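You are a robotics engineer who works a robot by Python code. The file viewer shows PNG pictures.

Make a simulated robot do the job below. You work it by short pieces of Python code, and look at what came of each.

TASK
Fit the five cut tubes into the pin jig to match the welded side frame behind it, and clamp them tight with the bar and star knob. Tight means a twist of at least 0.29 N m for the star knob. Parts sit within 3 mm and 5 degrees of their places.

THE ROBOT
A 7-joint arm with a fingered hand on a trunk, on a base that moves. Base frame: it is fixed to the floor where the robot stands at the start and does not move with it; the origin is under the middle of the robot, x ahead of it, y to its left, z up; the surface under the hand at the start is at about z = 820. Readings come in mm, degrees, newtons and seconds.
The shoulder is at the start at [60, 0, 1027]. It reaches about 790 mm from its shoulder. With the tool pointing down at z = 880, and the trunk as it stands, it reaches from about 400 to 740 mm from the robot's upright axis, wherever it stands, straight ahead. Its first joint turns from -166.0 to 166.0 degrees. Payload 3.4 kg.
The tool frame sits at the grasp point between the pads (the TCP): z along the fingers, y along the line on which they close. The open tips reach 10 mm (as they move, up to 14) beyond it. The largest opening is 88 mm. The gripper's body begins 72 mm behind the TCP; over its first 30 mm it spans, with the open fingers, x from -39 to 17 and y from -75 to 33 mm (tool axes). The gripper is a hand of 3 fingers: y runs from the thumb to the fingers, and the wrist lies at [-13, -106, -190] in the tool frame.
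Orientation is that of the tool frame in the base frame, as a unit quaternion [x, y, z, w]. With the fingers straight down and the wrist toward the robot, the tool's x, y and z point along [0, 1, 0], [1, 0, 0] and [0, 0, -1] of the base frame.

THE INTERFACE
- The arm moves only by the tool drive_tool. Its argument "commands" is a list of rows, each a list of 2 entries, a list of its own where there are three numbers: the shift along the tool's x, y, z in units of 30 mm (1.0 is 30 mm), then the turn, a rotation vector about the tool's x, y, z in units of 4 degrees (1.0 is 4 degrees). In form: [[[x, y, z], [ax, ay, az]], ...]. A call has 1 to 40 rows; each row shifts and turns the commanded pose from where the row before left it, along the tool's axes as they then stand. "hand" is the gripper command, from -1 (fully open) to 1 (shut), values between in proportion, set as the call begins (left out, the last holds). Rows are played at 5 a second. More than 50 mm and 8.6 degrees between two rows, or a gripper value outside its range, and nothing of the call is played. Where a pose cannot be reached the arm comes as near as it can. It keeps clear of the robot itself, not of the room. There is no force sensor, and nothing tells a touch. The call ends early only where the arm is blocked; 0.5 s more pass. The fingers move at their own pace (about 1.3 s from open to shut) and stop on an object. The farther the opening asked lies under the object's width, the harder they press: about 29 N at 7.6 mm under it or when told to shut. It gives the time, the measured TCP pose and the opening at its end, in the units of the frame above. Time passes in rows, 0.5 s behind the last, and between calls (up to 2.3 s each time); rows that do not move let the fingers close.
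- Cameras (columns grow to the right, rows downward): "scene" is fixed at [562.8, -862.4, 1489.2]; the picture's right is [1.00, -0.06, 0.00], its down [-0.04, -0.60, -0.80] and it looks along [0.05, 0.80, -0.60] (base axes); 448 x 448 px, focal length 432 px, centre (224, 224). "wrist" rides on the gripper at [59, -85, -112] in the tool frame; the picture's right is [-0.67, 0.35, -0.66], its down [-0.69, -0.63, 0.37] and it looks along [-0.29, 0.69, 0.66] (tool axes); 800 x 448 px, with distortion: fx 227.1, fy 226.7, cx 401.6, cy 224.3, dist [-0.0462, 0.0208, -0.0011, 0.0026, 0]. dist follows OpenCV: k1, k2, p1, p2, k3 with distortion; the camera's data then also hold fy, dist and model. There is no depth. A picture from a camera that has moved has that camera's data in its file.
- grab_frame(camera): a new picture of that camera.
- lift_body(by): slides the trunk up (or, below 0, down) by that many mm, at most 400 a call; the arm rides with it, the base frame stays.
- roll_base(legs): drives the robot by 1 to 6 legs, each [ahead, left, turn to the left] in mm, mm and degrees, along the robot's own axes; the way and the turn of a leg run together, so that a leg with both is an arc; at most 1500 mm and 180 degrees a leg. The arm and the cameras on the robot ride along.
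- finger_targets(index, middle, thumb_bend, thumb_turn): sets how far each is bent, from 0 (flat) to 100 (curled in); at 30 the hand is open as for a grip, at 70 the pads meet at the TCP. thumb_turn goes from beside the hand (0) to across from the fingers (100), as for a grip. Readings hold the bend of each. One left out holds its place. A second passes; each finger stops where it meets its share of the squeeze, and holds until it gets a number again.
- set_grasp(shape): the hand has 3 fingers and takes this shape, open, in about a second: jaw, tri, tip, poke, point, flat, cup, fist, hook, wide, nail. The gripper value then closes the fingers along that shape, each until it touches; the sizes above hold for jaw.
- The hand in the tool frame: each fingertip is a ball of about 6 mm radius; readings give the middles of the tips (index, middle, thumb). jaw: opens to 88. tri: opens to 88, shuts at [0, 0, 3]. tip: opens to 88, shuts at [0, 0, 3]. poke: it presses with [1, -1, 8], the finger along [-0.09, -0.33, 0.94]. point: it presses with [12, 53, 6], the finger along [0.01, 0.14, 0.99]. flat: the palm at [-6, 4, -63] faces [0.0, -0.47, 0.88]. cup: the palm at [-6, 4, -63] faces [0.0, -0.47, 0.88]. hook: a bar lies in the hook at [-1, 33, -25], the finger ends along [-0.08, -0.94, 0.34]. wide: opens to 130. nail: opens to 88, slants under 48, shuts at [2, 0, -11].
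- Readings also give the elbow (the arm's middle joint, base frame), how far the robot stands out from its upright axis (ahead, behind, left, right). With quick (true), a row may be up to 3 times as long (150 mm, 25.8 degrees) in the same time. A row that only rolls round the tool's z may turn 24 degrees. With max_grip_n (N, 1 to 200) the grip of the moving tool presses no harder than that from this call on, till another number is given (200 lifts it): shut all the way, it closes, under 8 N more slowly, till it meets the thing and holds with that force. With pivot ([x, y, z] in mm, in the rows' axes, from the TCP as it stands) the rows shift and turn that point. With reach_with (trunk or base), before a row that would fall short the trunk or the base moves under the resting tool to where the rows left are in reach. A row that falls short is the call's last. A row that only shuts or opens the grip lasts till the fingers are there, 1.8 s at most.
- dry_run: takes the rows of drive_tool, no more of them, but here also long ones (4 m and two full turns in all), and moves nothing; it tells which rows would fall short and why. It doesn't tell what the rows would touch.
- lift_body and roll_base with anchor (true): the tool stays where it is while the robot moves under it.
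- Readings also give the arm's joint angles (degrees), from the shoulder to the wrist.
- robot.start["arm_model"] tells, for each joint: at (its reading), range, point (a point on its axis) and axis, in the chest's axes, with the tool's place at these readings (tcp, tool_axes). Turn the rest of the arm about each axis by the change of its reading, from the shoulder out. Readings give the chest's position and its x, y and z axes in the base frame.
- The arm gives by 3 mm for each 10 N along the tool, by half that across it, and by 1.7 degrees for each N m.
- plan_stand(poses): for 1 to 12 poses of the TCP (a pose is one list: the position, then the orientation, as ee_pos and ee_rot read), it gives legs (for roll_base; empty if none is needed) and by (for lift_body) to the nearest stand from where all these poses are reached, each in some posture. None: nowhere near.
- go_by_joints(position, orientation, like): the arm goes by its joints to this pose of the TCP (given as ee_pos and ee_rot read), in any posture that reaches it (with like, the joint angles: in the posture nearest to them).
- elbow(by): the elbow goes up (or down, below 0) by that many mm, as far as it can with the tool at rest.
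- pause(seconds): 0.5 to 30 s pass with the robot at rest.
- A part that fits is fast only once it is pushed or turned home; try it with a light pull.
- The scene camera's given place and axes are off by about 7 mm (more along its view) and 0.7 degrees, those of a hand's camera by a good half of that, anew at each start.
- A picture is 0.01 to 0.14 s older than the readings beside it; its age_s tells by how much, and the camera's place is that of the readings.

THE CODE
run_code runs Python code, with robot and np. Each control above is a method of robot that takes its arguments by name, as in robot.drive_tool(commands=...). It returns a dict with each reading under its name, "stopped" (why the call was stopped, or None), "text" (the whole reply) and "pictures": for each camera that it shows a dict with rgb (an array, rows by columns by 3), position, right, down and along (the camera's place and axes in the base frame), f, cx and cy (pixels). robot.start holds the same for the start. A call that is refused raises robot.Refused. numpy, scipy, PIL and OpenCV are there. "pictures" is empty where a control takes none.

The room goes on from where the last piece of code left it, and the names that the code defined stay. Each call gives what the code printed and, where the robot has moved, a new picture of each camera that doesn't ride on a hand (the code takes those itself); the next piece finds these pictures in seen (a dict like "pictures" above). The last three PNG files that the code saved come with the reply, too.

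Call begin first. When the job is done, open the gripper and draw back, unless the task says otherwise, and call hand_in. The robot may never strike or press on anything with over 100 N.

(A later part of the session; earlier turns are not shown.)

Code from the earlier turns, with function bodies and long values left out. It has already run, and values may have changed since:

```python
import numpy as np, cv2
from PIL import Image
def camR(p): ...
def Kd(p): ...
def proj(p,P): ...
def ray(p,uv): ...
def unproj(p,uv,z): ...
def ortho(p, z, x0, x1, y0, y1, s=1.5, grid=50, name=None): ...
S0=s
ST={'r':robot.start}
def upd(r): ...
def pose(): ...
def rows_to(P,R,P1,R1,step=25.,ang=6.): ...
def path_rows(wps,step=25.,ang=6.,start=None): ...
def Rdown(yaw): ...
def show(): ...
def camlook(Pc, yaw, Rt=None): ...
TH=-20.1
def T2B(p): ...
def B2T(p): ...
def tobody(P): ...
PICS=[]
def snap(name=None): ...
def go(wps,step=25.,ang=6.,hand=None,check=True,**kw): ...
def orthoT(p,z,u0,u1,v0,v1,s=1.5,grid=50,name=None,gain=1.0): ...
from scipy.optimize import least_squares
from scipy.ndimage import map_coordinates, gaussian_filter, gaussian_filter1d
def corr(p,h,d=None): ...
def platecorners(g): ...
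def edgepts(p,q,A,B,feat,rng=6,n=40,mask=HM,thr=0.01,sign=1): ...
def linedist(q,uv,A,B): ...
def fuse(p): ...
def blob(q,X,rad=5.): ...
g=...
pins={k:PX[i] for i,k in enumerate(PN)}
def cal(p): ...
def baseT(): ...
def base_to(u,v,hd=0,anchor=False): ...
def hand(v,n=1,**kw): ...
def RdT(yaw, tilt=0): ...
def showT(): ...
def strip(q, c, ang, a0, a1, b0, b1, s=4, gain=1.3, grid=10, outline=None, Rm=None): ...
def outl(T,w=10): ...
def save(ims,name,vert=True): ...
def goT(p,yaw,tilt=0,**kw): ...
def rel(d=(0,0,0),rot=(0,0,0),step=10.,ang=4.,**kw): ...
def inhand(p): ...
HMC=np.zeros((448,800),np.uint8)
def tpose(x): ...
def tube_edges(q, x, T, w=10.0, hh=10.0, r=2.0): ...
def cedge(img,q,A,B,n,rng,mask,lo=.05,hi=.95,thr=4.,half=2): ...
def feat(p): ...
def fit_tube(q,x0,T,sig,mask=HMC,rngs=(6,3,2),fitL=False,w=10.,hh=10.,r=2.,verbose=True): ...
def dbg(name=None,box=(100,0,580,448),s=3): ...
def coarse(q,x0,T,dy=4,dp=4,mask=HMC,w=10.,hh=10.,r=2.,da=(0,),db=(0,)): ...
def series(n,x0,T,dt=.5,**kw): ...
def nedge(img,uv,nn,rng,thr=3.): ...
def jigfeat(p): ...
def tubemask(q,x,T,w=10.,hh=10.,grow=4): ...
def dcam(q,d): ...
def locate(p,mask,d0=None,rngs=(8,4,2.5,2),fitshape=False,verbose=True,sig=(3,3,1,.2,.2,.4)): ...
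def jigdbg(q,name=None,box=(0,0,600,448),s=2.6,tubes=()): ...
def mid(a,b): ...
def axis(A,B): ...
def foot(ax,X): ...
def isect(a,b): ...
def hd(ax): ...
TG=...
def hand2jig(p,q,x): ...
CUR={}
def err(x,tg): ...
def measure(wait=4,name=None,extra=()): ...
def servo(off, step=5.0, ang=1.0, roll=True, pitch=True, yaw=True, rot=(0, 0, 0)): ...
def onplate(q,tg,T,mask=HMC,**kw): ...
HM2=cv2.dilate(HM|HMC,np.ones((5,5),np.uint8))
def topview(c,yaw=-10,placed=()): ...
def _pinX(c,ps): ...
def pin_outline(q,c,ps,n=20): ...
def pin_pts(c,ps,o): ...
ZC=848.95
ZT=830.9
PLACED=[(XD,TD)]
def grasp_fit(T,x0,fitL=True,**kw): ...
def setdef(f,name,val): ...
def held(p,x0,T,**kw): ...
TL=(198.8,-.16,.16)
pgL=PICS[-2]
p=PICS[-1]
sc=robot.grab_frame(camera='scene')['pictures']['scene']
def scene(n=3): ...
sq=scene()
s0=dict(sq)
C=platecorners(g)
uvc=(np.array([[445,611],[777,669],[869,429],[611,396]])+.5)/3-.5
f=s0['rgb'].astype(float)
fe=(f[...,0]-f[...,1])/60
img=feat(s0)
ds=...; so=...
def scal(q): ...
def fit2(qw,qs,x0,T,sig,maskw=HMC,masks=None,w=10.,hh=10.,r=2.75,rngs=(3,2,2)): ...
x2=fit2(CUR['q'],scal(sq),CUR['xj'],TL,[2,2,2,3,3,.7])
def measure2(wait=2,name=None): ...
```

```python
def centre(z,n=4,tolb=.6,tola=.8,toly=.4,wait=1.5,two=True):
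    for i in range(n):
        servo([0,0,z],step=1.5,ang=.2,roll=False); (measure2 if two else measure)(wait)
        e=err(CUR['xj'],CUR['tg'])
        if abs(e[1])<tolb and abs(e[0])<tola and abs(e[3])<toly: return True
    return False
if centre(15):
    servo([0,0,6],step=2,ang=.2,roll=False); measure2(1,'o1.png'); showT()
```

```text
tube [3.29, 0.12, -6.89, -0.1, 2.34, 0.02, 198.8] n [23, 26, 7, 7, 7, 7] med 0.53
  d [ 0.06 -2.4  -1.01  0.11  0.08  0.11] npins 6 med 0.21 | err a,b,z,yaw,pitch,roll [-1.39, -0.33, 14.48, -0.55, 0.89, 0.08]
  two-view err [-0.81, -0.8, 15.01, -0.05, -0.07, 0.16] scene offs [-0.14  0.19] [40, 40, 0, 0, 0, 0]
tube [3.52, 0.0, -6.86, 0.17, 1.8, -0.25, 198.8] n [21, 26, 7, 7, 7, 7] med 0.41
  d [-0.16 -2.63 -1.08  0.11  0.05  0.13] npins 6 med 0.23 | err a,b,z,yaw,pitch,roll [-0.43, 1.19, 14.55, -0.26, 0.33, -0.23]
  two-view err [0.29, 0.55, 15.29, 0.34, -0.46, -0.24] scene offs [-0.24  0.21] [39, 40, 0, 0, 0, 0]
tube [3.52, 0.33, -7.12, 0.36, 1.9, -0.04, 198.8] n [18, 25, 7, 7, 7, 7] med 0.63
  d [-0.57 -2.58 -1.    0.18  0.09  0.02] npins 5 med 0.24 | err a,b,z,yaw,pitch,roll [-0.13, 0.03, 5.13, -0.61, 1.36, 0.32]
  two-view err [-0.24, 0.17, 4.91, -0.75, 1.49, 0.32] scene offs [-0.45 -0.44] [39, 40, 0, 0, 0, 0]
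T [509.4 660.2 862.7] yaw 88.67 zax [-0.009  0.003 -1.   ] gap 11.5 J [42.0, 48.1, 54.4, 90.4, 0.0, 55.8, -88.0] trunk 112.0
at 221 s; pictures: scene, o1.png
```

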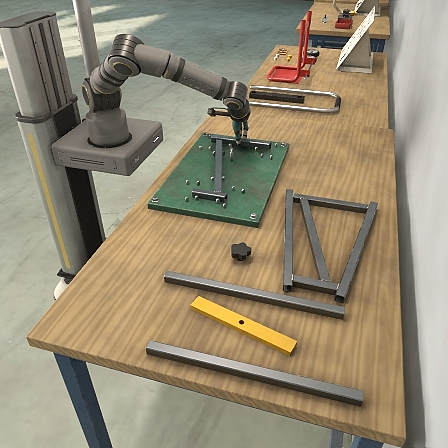

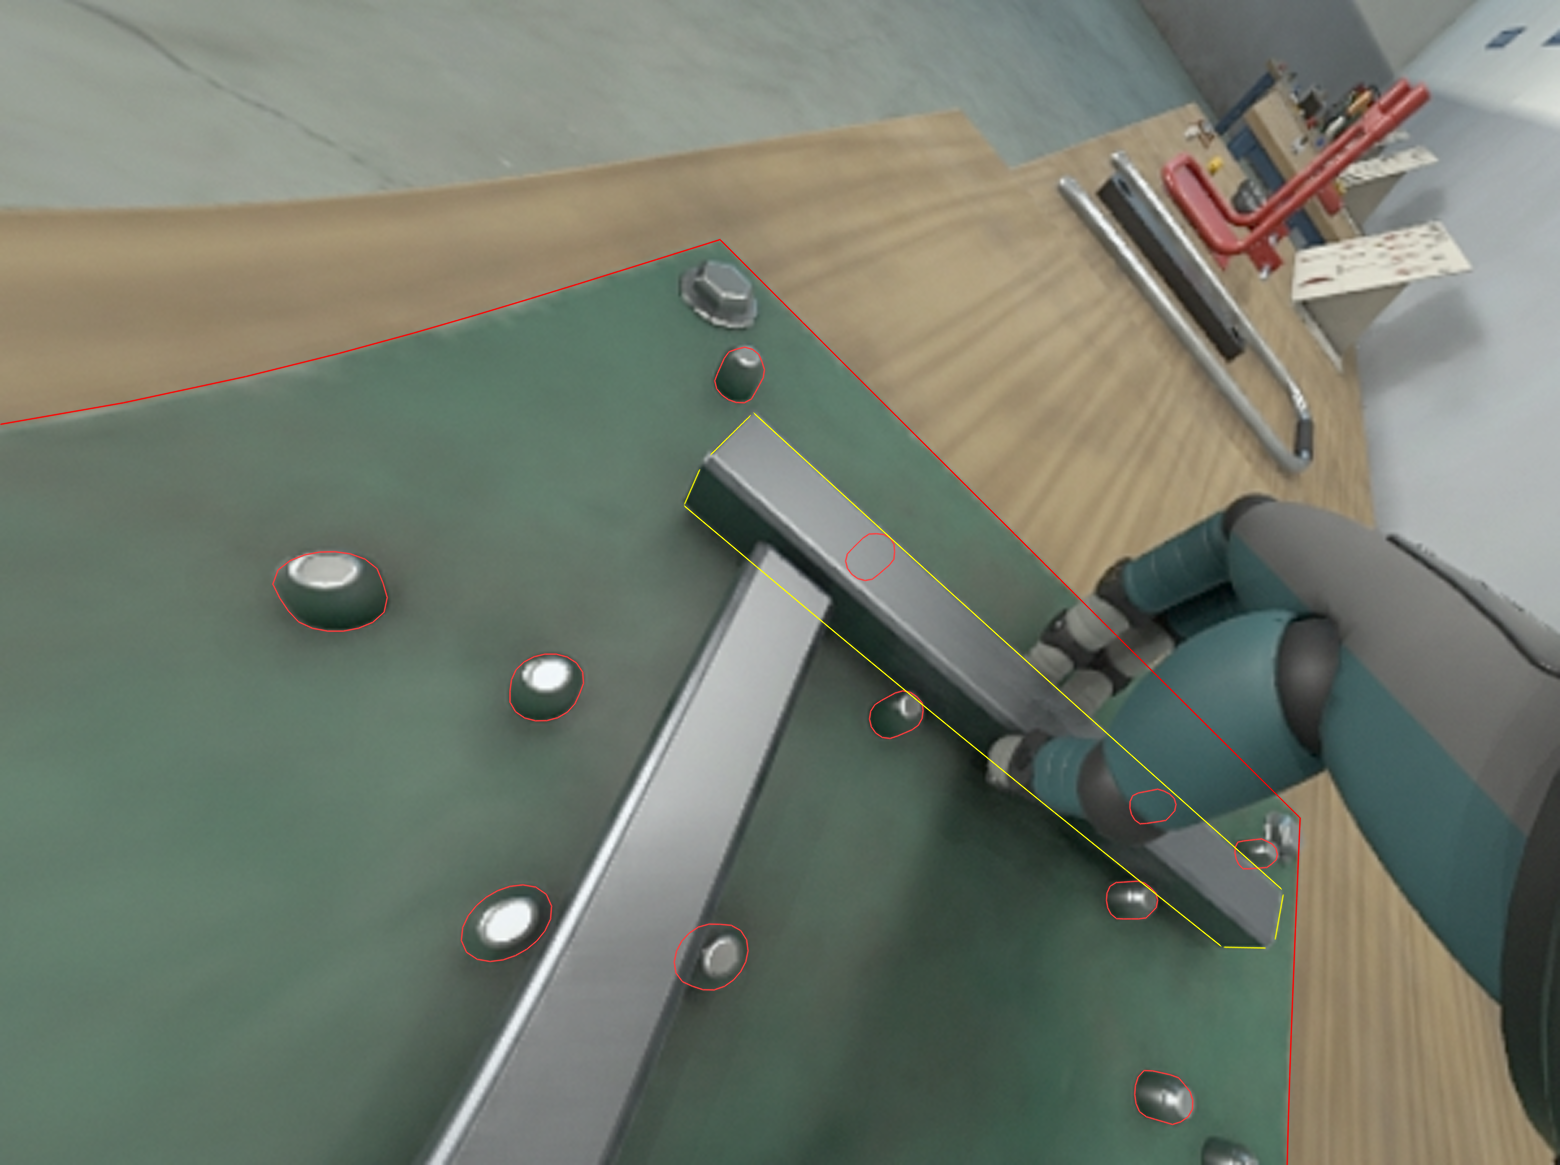

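```python
rel([0,0,-3],rot=[0,.6,.3],step=1.5); measure(.5)
rel([0,0,-CUR['xj'][2]+ZC-.7],step=1.5); measure(.5); showT()
x=onplate(CUR['q'],TG['L'],TL,fitL=True); dbg('o1.png',box=(200,100,560,400),s=4)
```

```text
tube [3.4, 0.36, -7.15, 0.07, 1.95, 0.13, 198.8] n [24, 26, 7, 7, 7, 7] med 0.62
  d [ 0.21 -2.05 -1.14  0.16  0.03  0.13] npins 5 med 0.21 | err a,b,z,yaw,pitch,roll [-0.61, 0.5, 2.26, -0.32, 0.79, 0.3]
tube [3.41, 0.41, -7.23, -0.2, 2.19, 0.03, 198.8] n [24, 26, 7, 7, 7, 7] med 0.64
  d [-1.39 -2.55 -0.66  0.1   0.02  0.16] npins 5 med 0.21 | err a,b,z,yaw,pitch,roll [-0.25, 0.05, -0.58, -0.61, 1.07, 0.18]
T [511.3 660.3 856. ] yaw 89.12 zax [-0.02   0.001 -1.   ] gap 11.4 J [41.1, 49.1, 53.8, 89.6, -0.6, 56.3, -88.1] trunk 112.0
tube [513.41, 657.59, 848.95, -0.13, 0.0, -0.0, 199.94] n [23, 26, 7, 7, 7, 7] med 0.65
   on plate err [0.88, -0.46, -0.0, 0.2, 0.0, -0.0]
at 223 s; pictures: scene, o1.png
```

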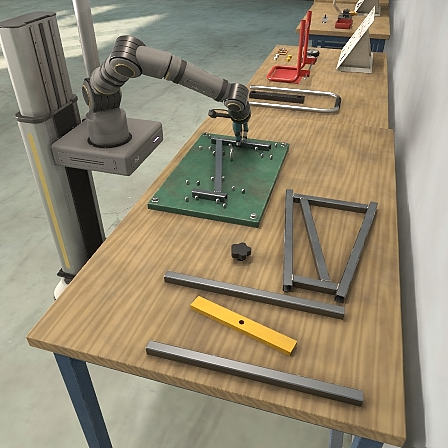

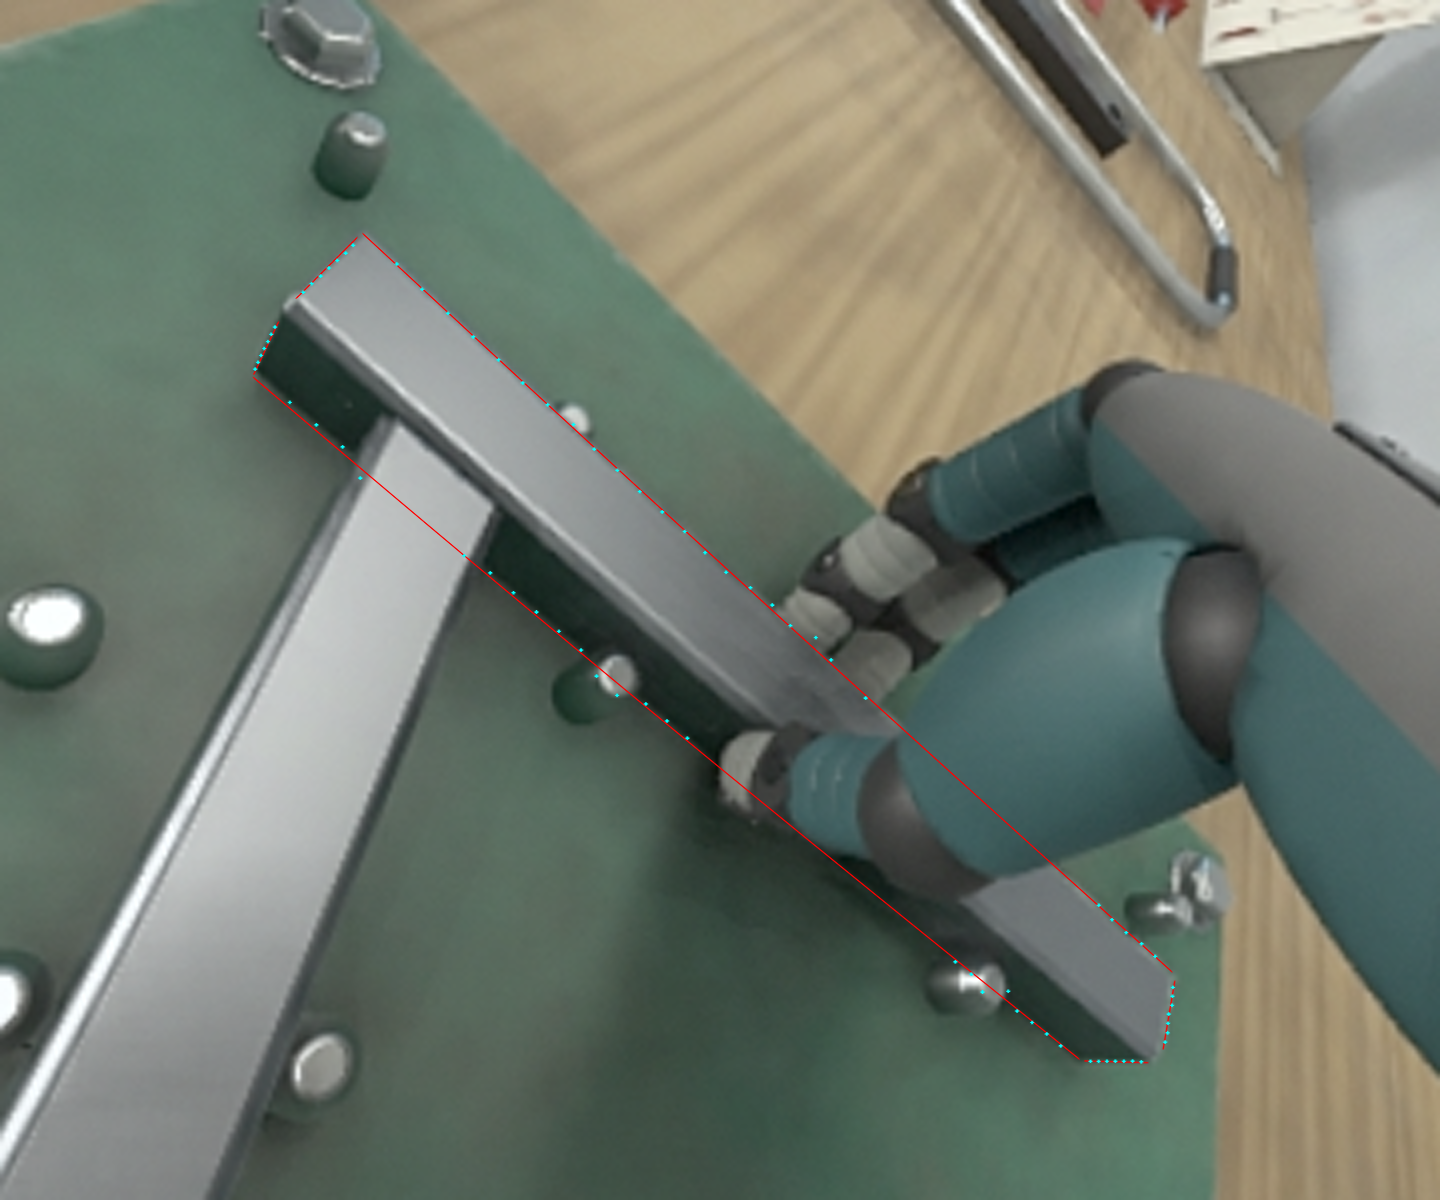

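```python
hand(0.2,3); rel([0,0,90],step=15); showT()
XL=TG['L'].copy(); PLACED.append((XL,TL))
goT([500,600,970],20,ang=8,hand=0.0)
q=topview([520,580,1100],-10,PLACED); showT()
save([strip(q,TG['L'][:3]+[0,0,10],TG['L'][3],-125,125,-45,45,6,outline=outl(TL))],'o1.png')
```

```text
T [510.7 658.9 944.7] yaw 89.12 zax [-0.02   0.001 -1.   ] gap 35.0 J [43.6, 41.9, 59.6, 83.9, 1.8, 67.3, -83.0] trunk 112.0
jig d [-0.82 -0.49  0.1  -0.11 -0.3   0.25] edges [(1, 26), (2, 30), (3, 22)] pins ['nA1', 'nA2', 'nB1', 'nB2', 'nS1', 'fA1', 'fA2', 'fS1'] med 0.19 
T [495.8 570.4 950.1] yaw -1.10 zax [-0.633  0.405 -0.66 ] gap 42.8 J [37.2, 37.4, 38.7, 75.4, -4.4, 79.7, 13.4] trunk 112.0
at 232 s; pictures: scene, w.png, o1.png
```

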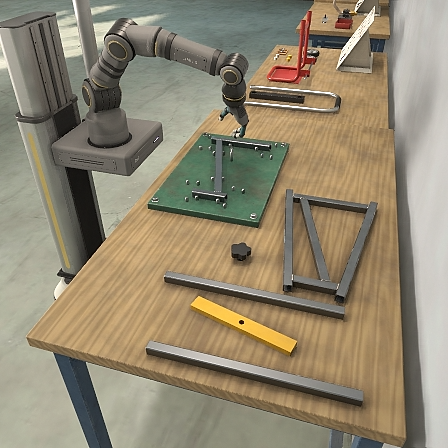

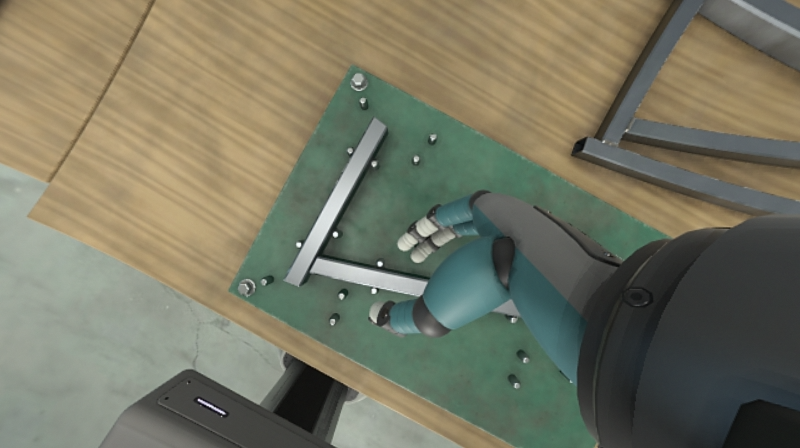

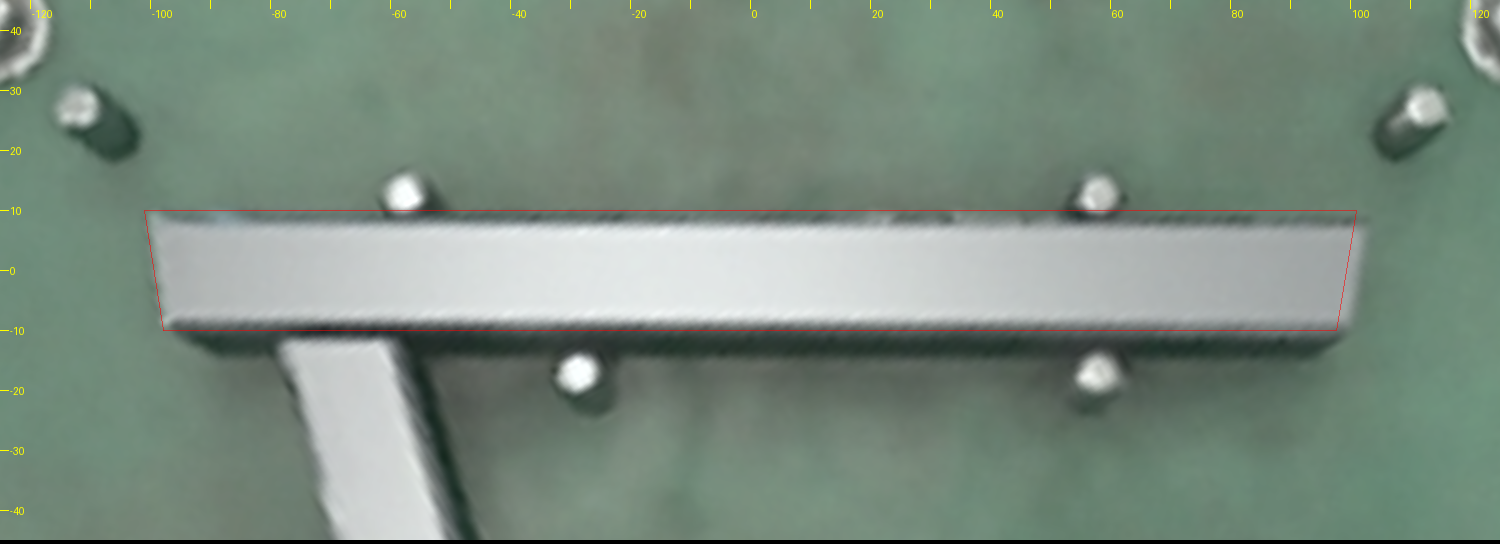

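```python
XL[0]+=.95; TL=(200.3,-.16,.16); PLACED[-1]=(XL,TL)
upd(robot.lift_body(by=ST['r']['trunk travel left (down, up)'][1]-1))
base_to(20,190); base_to(185,185); showT()
Pt,Rt=camlook(T2B([700,-70,1140]),TH-20)
if go([(Pt,Rt)]) is None:
    Pt,Rt=camlook(T2B([690,-40,1130]),TH-30); go([(Pt,Rt)])
showT(); p=snap('w.png')
orthoT(cal(p),840.9,480,960,-220,180,3,name='o1.png',gain=1.3)
```

```text
base [ 19.7 191.4   0.2]
base [191.5 180.    0.4]
T [ 669.2  172.7 1062.9] yaw -0.62 zax [-0.638  0.396 -0.661] gap 42.8 J [38.7, 38.0, 41.1, 75.6, -6.0, 79.7, 14.2] trunk 1.0
T [675.1 -72.4 986.3] yaw -10.29 zax [-0.556  0.508 -0.658] gap 42.8 J [41.2, 77.2, 27.7, 13.5, -11.6, 102.4, -7.2] trunk 1.0
at 240 s; pictures: scene, w.png, o1.png
```

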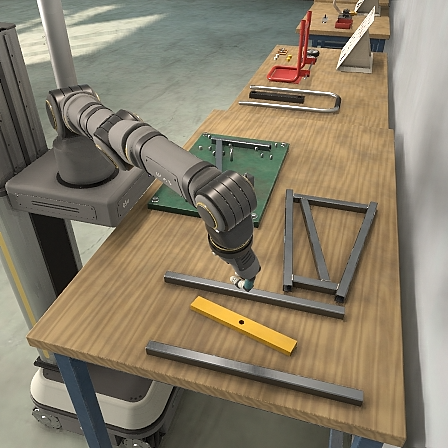

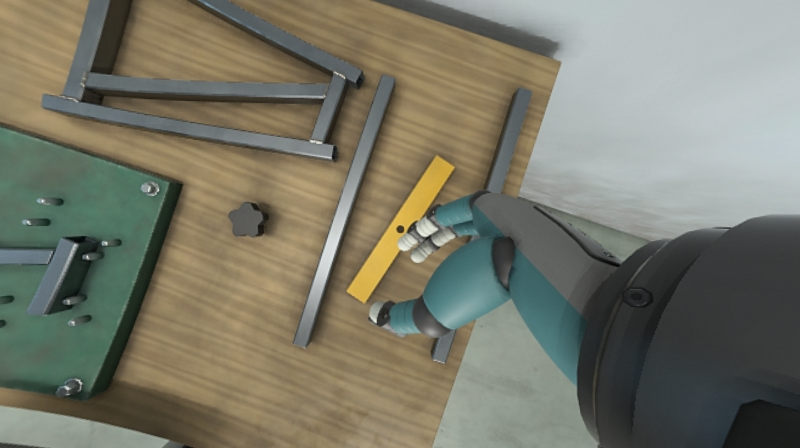

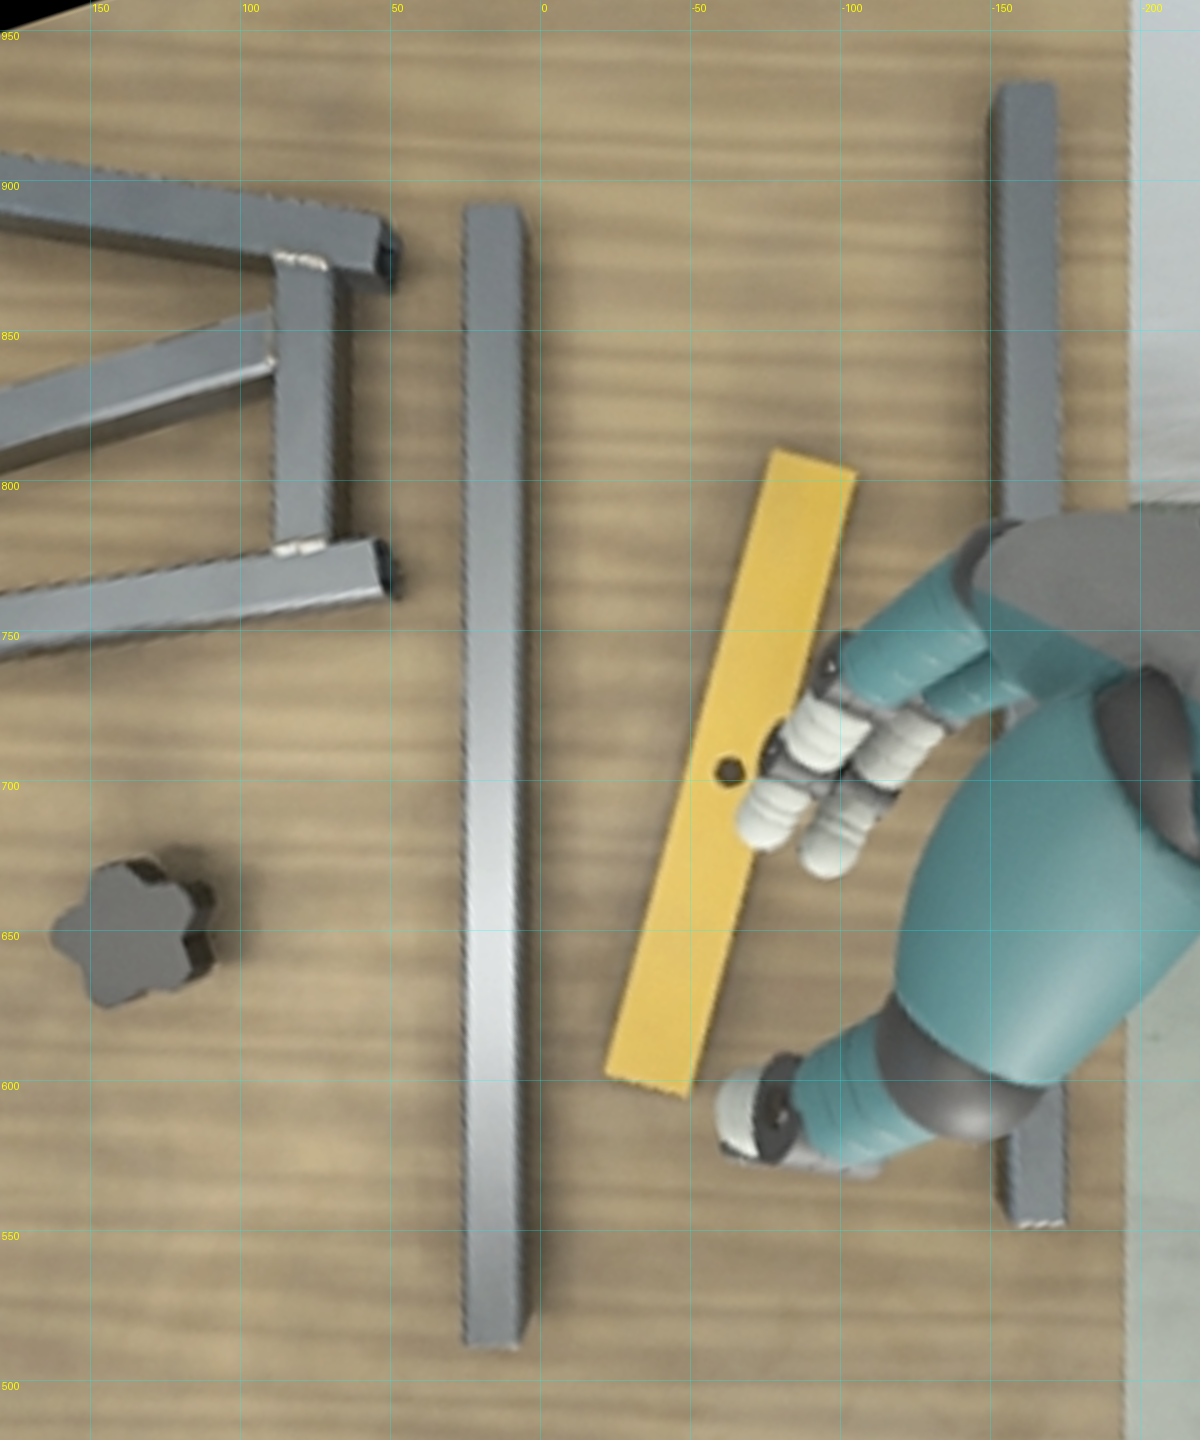

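```python
pR=p; TR=(382.,0,0)
xr1=fit_tube(cal(pR),[701.5,16,ZT,0,0,0],TR,[3,3,.05,2,.02,.02],mask=HM2,fitL=True,rngs=(3,2,2))
xr2=fit_tube(cal(pR),[742.5,-164,ZT,0.5,0,0],TR,[3,3,.05,2,.02,.02],mask=HM2,fitL=True,rngs=(3,2,2))
go([(T2B([700,16,990]),RdT(-45)),(T2B([703,16,900]),RdT(-90))],ang=7); showT()
p=snap('w.png')
xl=coarse(cal(p),xr1[:6],TR,1,0,mask=HM2,da=(-3,0,3),db=(-2,0,2))
xl=fit_tube(cal(p),xl,TR,[3,3,.05,2,.02,.02],mask=HM2,fitL=True,rngs=(5,3,2))
save([strip(cal(p),xl[:3]+[0,0,10],xl[3],-210,210,-35,35,3.6,outline=outl((xl[6],0,0)))],'o1.png')
```

```text
tube [701.42, 16.74, 830.9, 0.02, -0.0, 0.0, 381.47] n [40, 40, 7, 7, 7, 7] med 0.51
tube [742.2, -165.16, 830.9, 0.59, 0.0, 0.0, 381.98] n [16, 13, 7, 7, 7, 7] med 0.15
T [702.4  16.  901.6] yaw -89.94 zax [ 0.002  0.    -1.   ] gap 43.1 J [4.6, 42.4, -4.4, 92.4, -46.1, 49.9, 114.5] trunk 1.0
tube [701.72, 16.71, 830.89, -0.13, 0.0, 0.0, 380.38] n [29, 32, 7, 7, 7, 7] med 0.18
at 244 s; pictures: scene, w.png, o1.png
```

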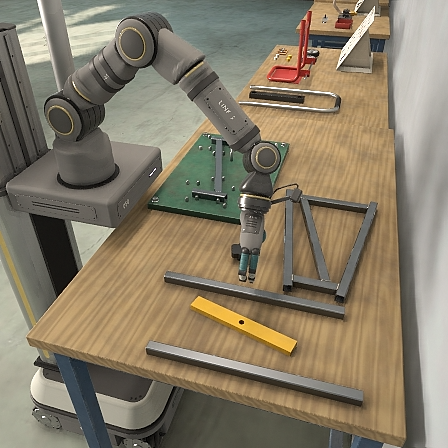

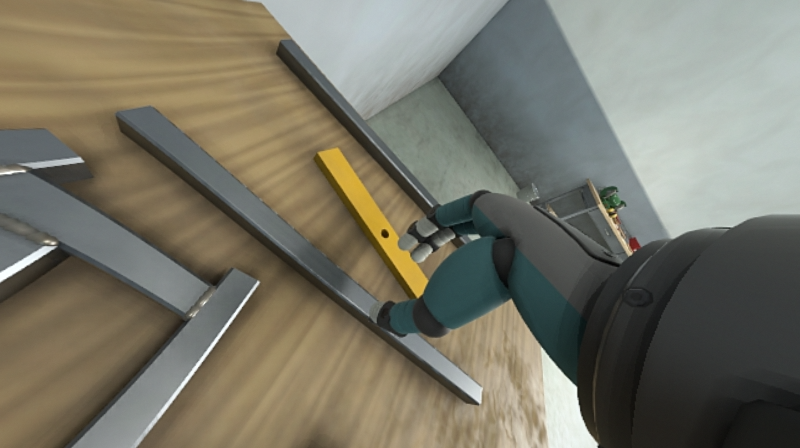

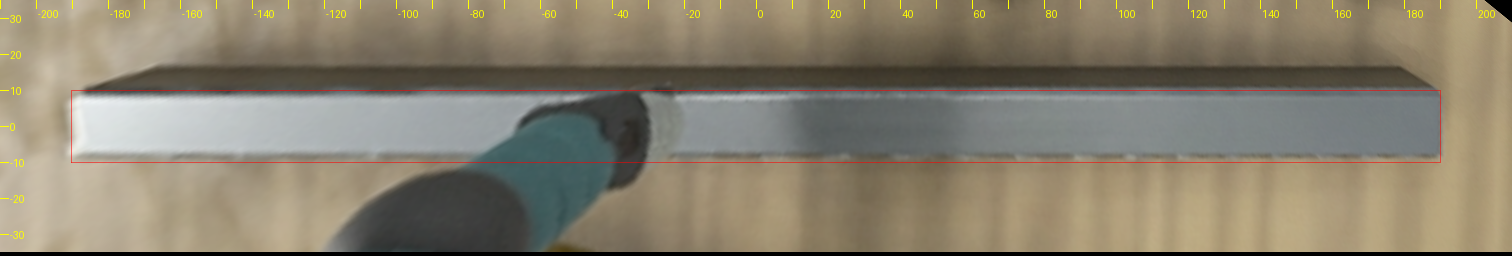

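```python
goT([703.7,16.7,855],-90.1,step=15); goT([703.7,16.7,835],-90.1,step=8); showT()
r=hand(1,3); showT(); print(r['fingertips'])
Pg=B2T(pose()[0]); zr=ZT-Pg[2]
upd(robot.pause(seconds=1)); p=snap(); pgR=p; q=inhand(p)
x0=[Pg[0]-701.6,0,zr,0,0,0]; print(x0)
x=coarse(q,x0,TR,2,0,db=(-1,0,1)); x=fit_tube(q,x,TR,[1,3,.5,2,.25,.3],rngs=(5,3,2)); dbg('o1.png',box=(0,0,600,448),s=2.4)
CUR.update(xg=x.copy(),x=x.copy(),T=TR,tg=TG['F'],pitch=None,d=np.zeros(6))
rel([0,0,25],step=3); upd(robot.pause(seconds=4)); p=snap()
save([strip(inhand(k),[x[0],x[1],x[2]+10],0,-200,215,-28,28,3.7,gain=1.5,outline=outl(TR)) for k in (pgR,p)],'o2.png')
```

```text
T [703.5  16.1 835.4] yaw -89.94 zax [ 0.  0. -1.] gap 43.1 J [2.9, 52.7, -6.7, 89.2, -48.0, 44.4, 120.3] trunk 1.0
T [703.5  16.5 834.9] yaw -89.94 zax [ 0.  0. -1.] gap 11.5 J [2.8, 52.8, -6.7, 89.3, -48.0, 44.3, 120.4] trunk 1.0
[[4.4, 11.6, 4.2], [-9.6, 12.4, 3.3], [0.3, -15.0, 1.8]]
[np.float64(1.888689055429495), 0, np.float64(-3.9999999999998863), 0, 0, 0]
tube [2.45, -0.61, -5.43, -0.25, 0.3, 0.12, 382.0] n [34, 33, 0, 4, 7, 7] med 0.34
at 256 s; pictures: scene, o1.png, o2.png
```

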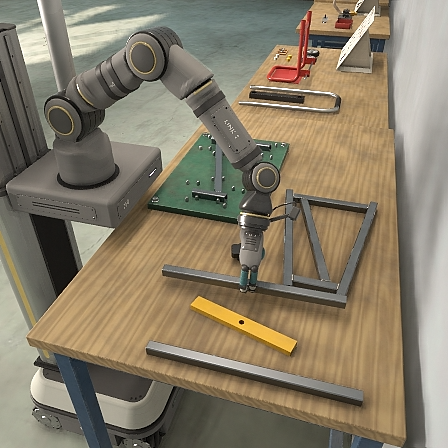

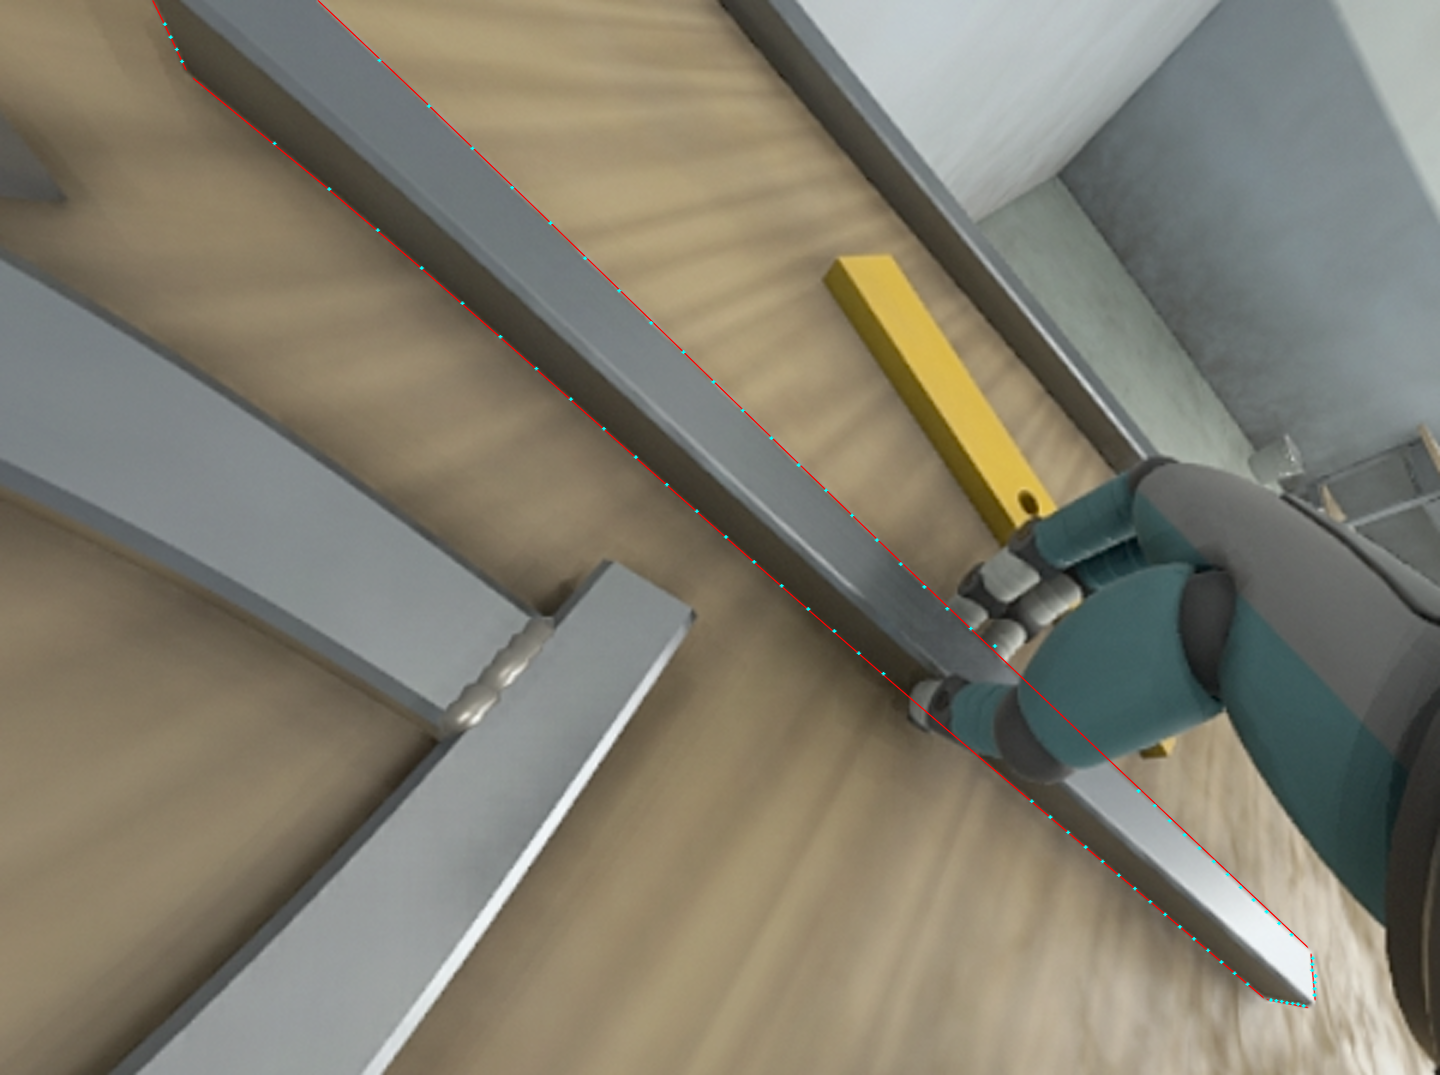

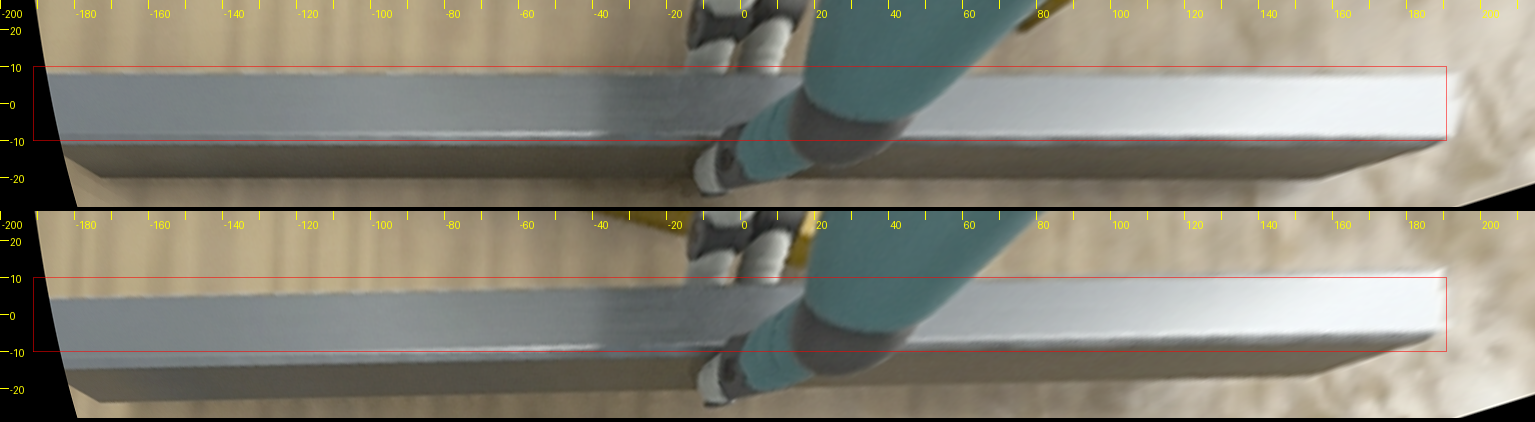

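```python
rel([0,0,80],step=8)
base_to(150,200); base_to(35,490)
upd(robot.lift_body(by=-110,anchor=True)); showT()
goT([598,491,935],-9.5,step=10,ang=2.5); showT()
goT([598,491,905],-9.5,step=6)
measure(8,'o1.png')
```

```text
base [144.4 207.2   0.3]
base [3.640e+01 4.864e+02 3.000e-01]
T [549.8 324.1 941.7] yaw -89.60 zax [-0.004 -0.003 -1.   ] gap 10.5 J [6.1, 26.9, -2.2, 86.8, -39.6, 66.4, 98.3] trunk 111.0
T [597.9 491.3 934.9] yaw -9.64 zax [ 0.  0. -1.] gap 10.6 J [15.2, 18.1, 18.7, 101.9, -28.1, 26.7, 32.1] trunk 111.0
tube [2.38, -0.97, -6.14, -2.04, -0.14, 0.42, 382.0] n [32, 34, 0, 4, 7, 7] med 0.22
  d [-1.1   0.15 -0.29 -0.07  0.07 -0.06] npins 4 med 0.22 | err a,b,z,yaw,pitch,roll [4.31, -0.66, 48.14, -1.8, 0.05, 0.33]
at 280 s; pictures: scene, o1.png
```

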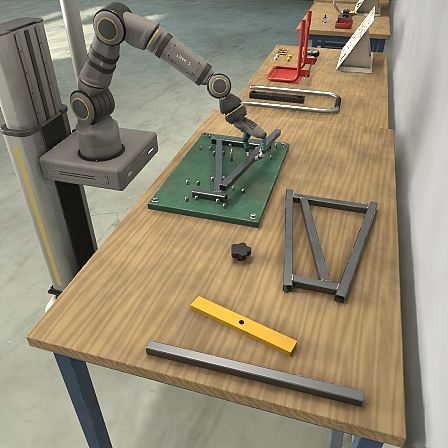

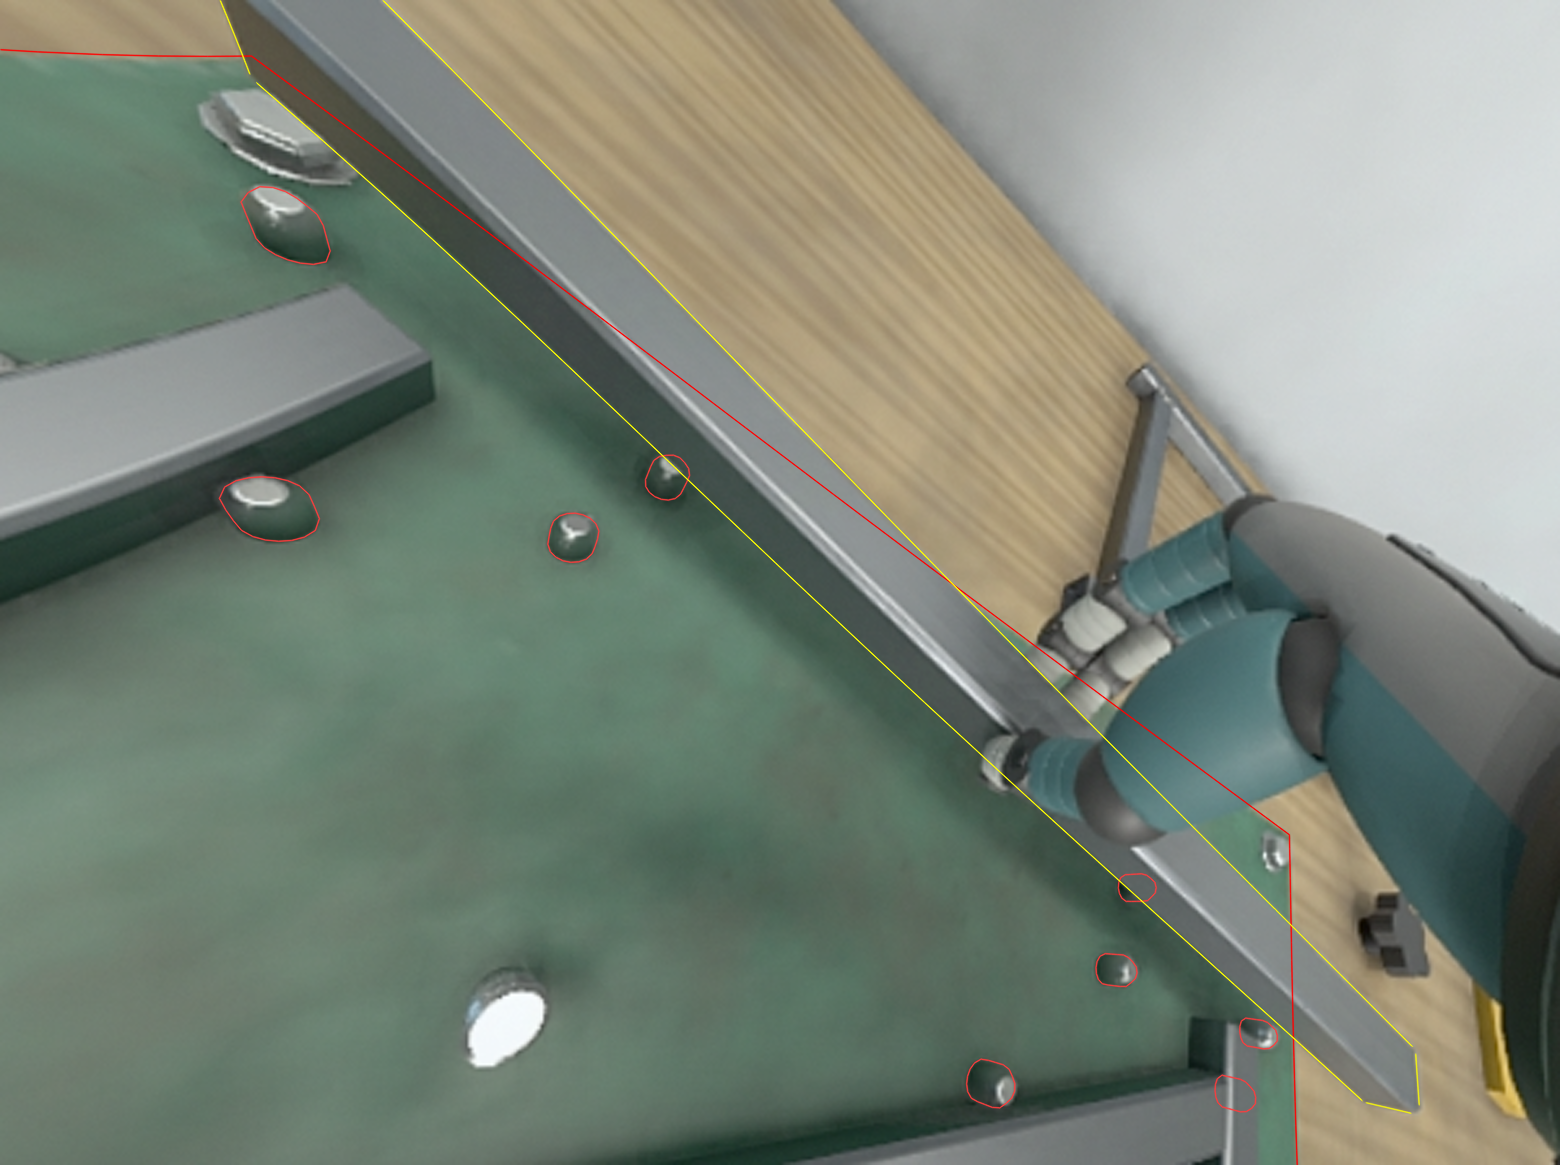

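```python
def watch(n=6,dt=.6):
    ys=[]
    for i in range(n):
        upd(robot.pause(seconds=dt)); p=snap(); q=inhand(p); xp=np.array(CUR['xg'],float); xp[3:5]=0,CUR['x'][4]
        x=coarse(q,xp,CUR['T'],3.5,0,**CUR.get('kw',{})); x=fit_tube(q,x,CUR['T'],[.4,.5,.4,3,1,.7],rngs=(4,2),verbose=False,**CUR.get('kw',{})); ys.append(x[3:5])
    ys=np.array(ys); print('yaw',ys[:,0].round(2),'pitch',ys[:,1].round(2)); return ys
ys=watch(10,.5)
```

```text
yaw [-2.01 -2.   -0.16 -0.2  -0.17  0.01  5.06  4.31  3.68  1.22] pitch [-0.09 -0.07 -0.06 -0.05 -0.03 -0.06 -0.45 -0.39 -0.33 -0.04]
at 285 s; pictures: scene
```

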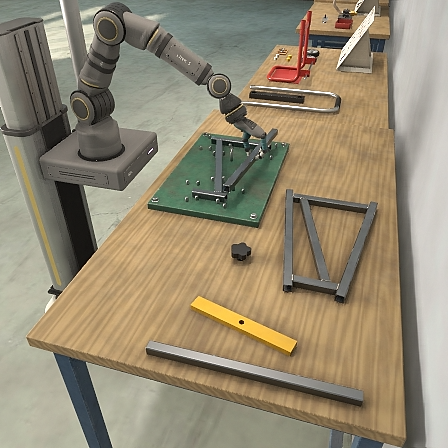

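```python
def watch(n=6,dt=.6,verbose=False):
    ys=[]
    for i in range(n):
        r=upd(robot.pause(seconds=dt)); p=snap(); q=inhand(p); xp=np.array(CUR['xg'],float); xp[3:5]=0,CUR['x'][4]
        x=coarse(q,xp,CUR['T'],6,0,**CUR.get('kw',{})); x=fit_tube(q,x,CUR['T'],[.4,.5,.4,3,1,.7],rngs=(4,2),verbose=False,**CUR.get('kw',{})); ys.append(x[3:5])
        if verbose: print(r['clock'],x.round(2).tolist(),r['fingertips'],r['finger_gap'],r['bend'])
    CUR['x']=x
    ys=np.array(ys); print('yaw',ys[:,0].round(2),'pitch',ys[:,1].round(2)); return ys
ys=watch(14,.7,True)
save([cv2.resize(k['rgb'][200:330,350:480],None,fx=3,fy=3,interpolation=cv2.INTER_CUBIC) for k in (PICS[-24],PICS[-21],PICS[-18],PICS[-1])],'o1.png',False)
```

```text
285.9 [2.39, -0.96, -5.94, 1.23, -0.0, 0.25] [[4.7, 11.4, 4.5], [-8.2, 11.8, 3.5], [1.5, -14.9, 2.0]] 10.6 [65.0, 65.0, 62.0, 100.0]
286.6 [2.41, -0.94, -6.0, 1.25, 0.07, 0.19] [[4.7, 11.4, 4.5], [-8.2, 11.8, 3.5], [1.5, -14.9, 2.0]] 10.6 [65.0, 65.0, 62.0, 100.0]
287.3 [2.35, -0.94, -5.95, 1.24, -0.0, 0.23] [[6.7, 11.0, 3.9], [-8.2, 11.8, 3.5], [1.5, -14.9, 2.0]] 10.7 [65.0, 66.0, 62.0, 100.0]
288.0 [2.28, -1.15, -5.85, -0.58, 0.41, 0.4] [[6.7, 11.0, 3.9], [-9.7, 11.2, 1.9], [2.9, -15.1, 1.3]] 10.7 [65.0, 66.0, 62.0, 100.0]
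288.7 [2.33, -1.14, -5.9, -0.55, 0.48, 0.49] [[6.7, 11.0, 3.9], [-9.7, 11.2, 1.9], [2.9, -15.1, 1.3]] 10.7 [65.0, 66.0, 62.0, 100.0]
289.4 [2.32, -1.12, -5.89, -0.55, 0.37, 0.4] [[6.7, 11.0, 3.9], [-9.7, 11.2, 1.9], [2.9, -15.1, 1.3]] 10.7 [65.0, 66.0, 62.0, 100.0]
290.1 [2.34, -1.13, -5.81, -0.55, 0.4, 0.33] [[6.7, 11.0, 3.9], [-9.7, 11.2, 1.9], [2.9, -15.1, 1.3]] 10.7 [65.0, 66.0, 62.0, 100.0]
290.8 [2.29, -1.13, -5.85, -0.55, 0.4, 0.4] [[6.7, 11.0, 3.9], [-9.7, 11.2, 1.9], [2.9, -15.1, 1.3]] 10.7 [65.0, 66.0, 62.0, 100.0]
291.5 [2.29, -1.11, -5.88, -0.55, 0.41, 0.42] [[6.7, 11.0, 3.9], [-9.7, 11.2, 1.9], [2.9, -15.1, 1.3]] 10.7 [65.0, 66.0, 62.0, 100.0]
292.2 [2.34, -0.87, -6.03, 1.21, -0.07, 0.34] [[6.7, 11.0, 3.9], [-8.7, 11.2, 2.8], [1.7, -15.6, 2.8]] 10.3 [65.0, 65.0, 62.0, 100.0]
292.9 [2.35, -0.9, -5.97, 1.26, -0.53, 0.25] [[6.7, 11.0, 3.9], [-8.7, 11.2, 2.8], [1.7, -15.6, 2.8]] 10.3 [65.0, 65.0, 62.0, 100.0]
293.6 [2.34, -0.87, -6.0, 1.25, -0.29, 0.25] [[6.7, 11.0, 3.9], [-8.7, 11.2, 2.8], [1.7, -15.6, 2.8]] 10.3 [65.0, 65.0, 62.0, 100.0]
294.3 [2.34, -0.87, -6.0, 1.25, -0.38, 0.35] [[6.7, 11.0, 3.9], [-8.7, 11.2, 2.8], [1.7, -15.6, 2.8]] 10.3 [65.0, 65.0, 62.0, 100.0]
295.0 [2.36, -0.89, -5.99, 1.25, -0.37, 0.27] [[6.7, 11.0, 3.9], [-8.7, 11.2, 2.8], [1.7, -15.6, 2.8]] 10.3 [65.0, 65.0, 62.0, 100.0]
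yaw [ 1.23  1.25  1.24 -0.58 -0.55 -0.55 -0.55 -0.55 -0.55  1.21  1.26  1.25
  1.25  1.25] pitch [-0.    0.07 -0.    0.41  0.48  0.37  0.4   0.4   0.41 -0.07 -0.53 -0.29
 -0.38 -0.37]
at 295 s; pictures: scene, o1.png
```

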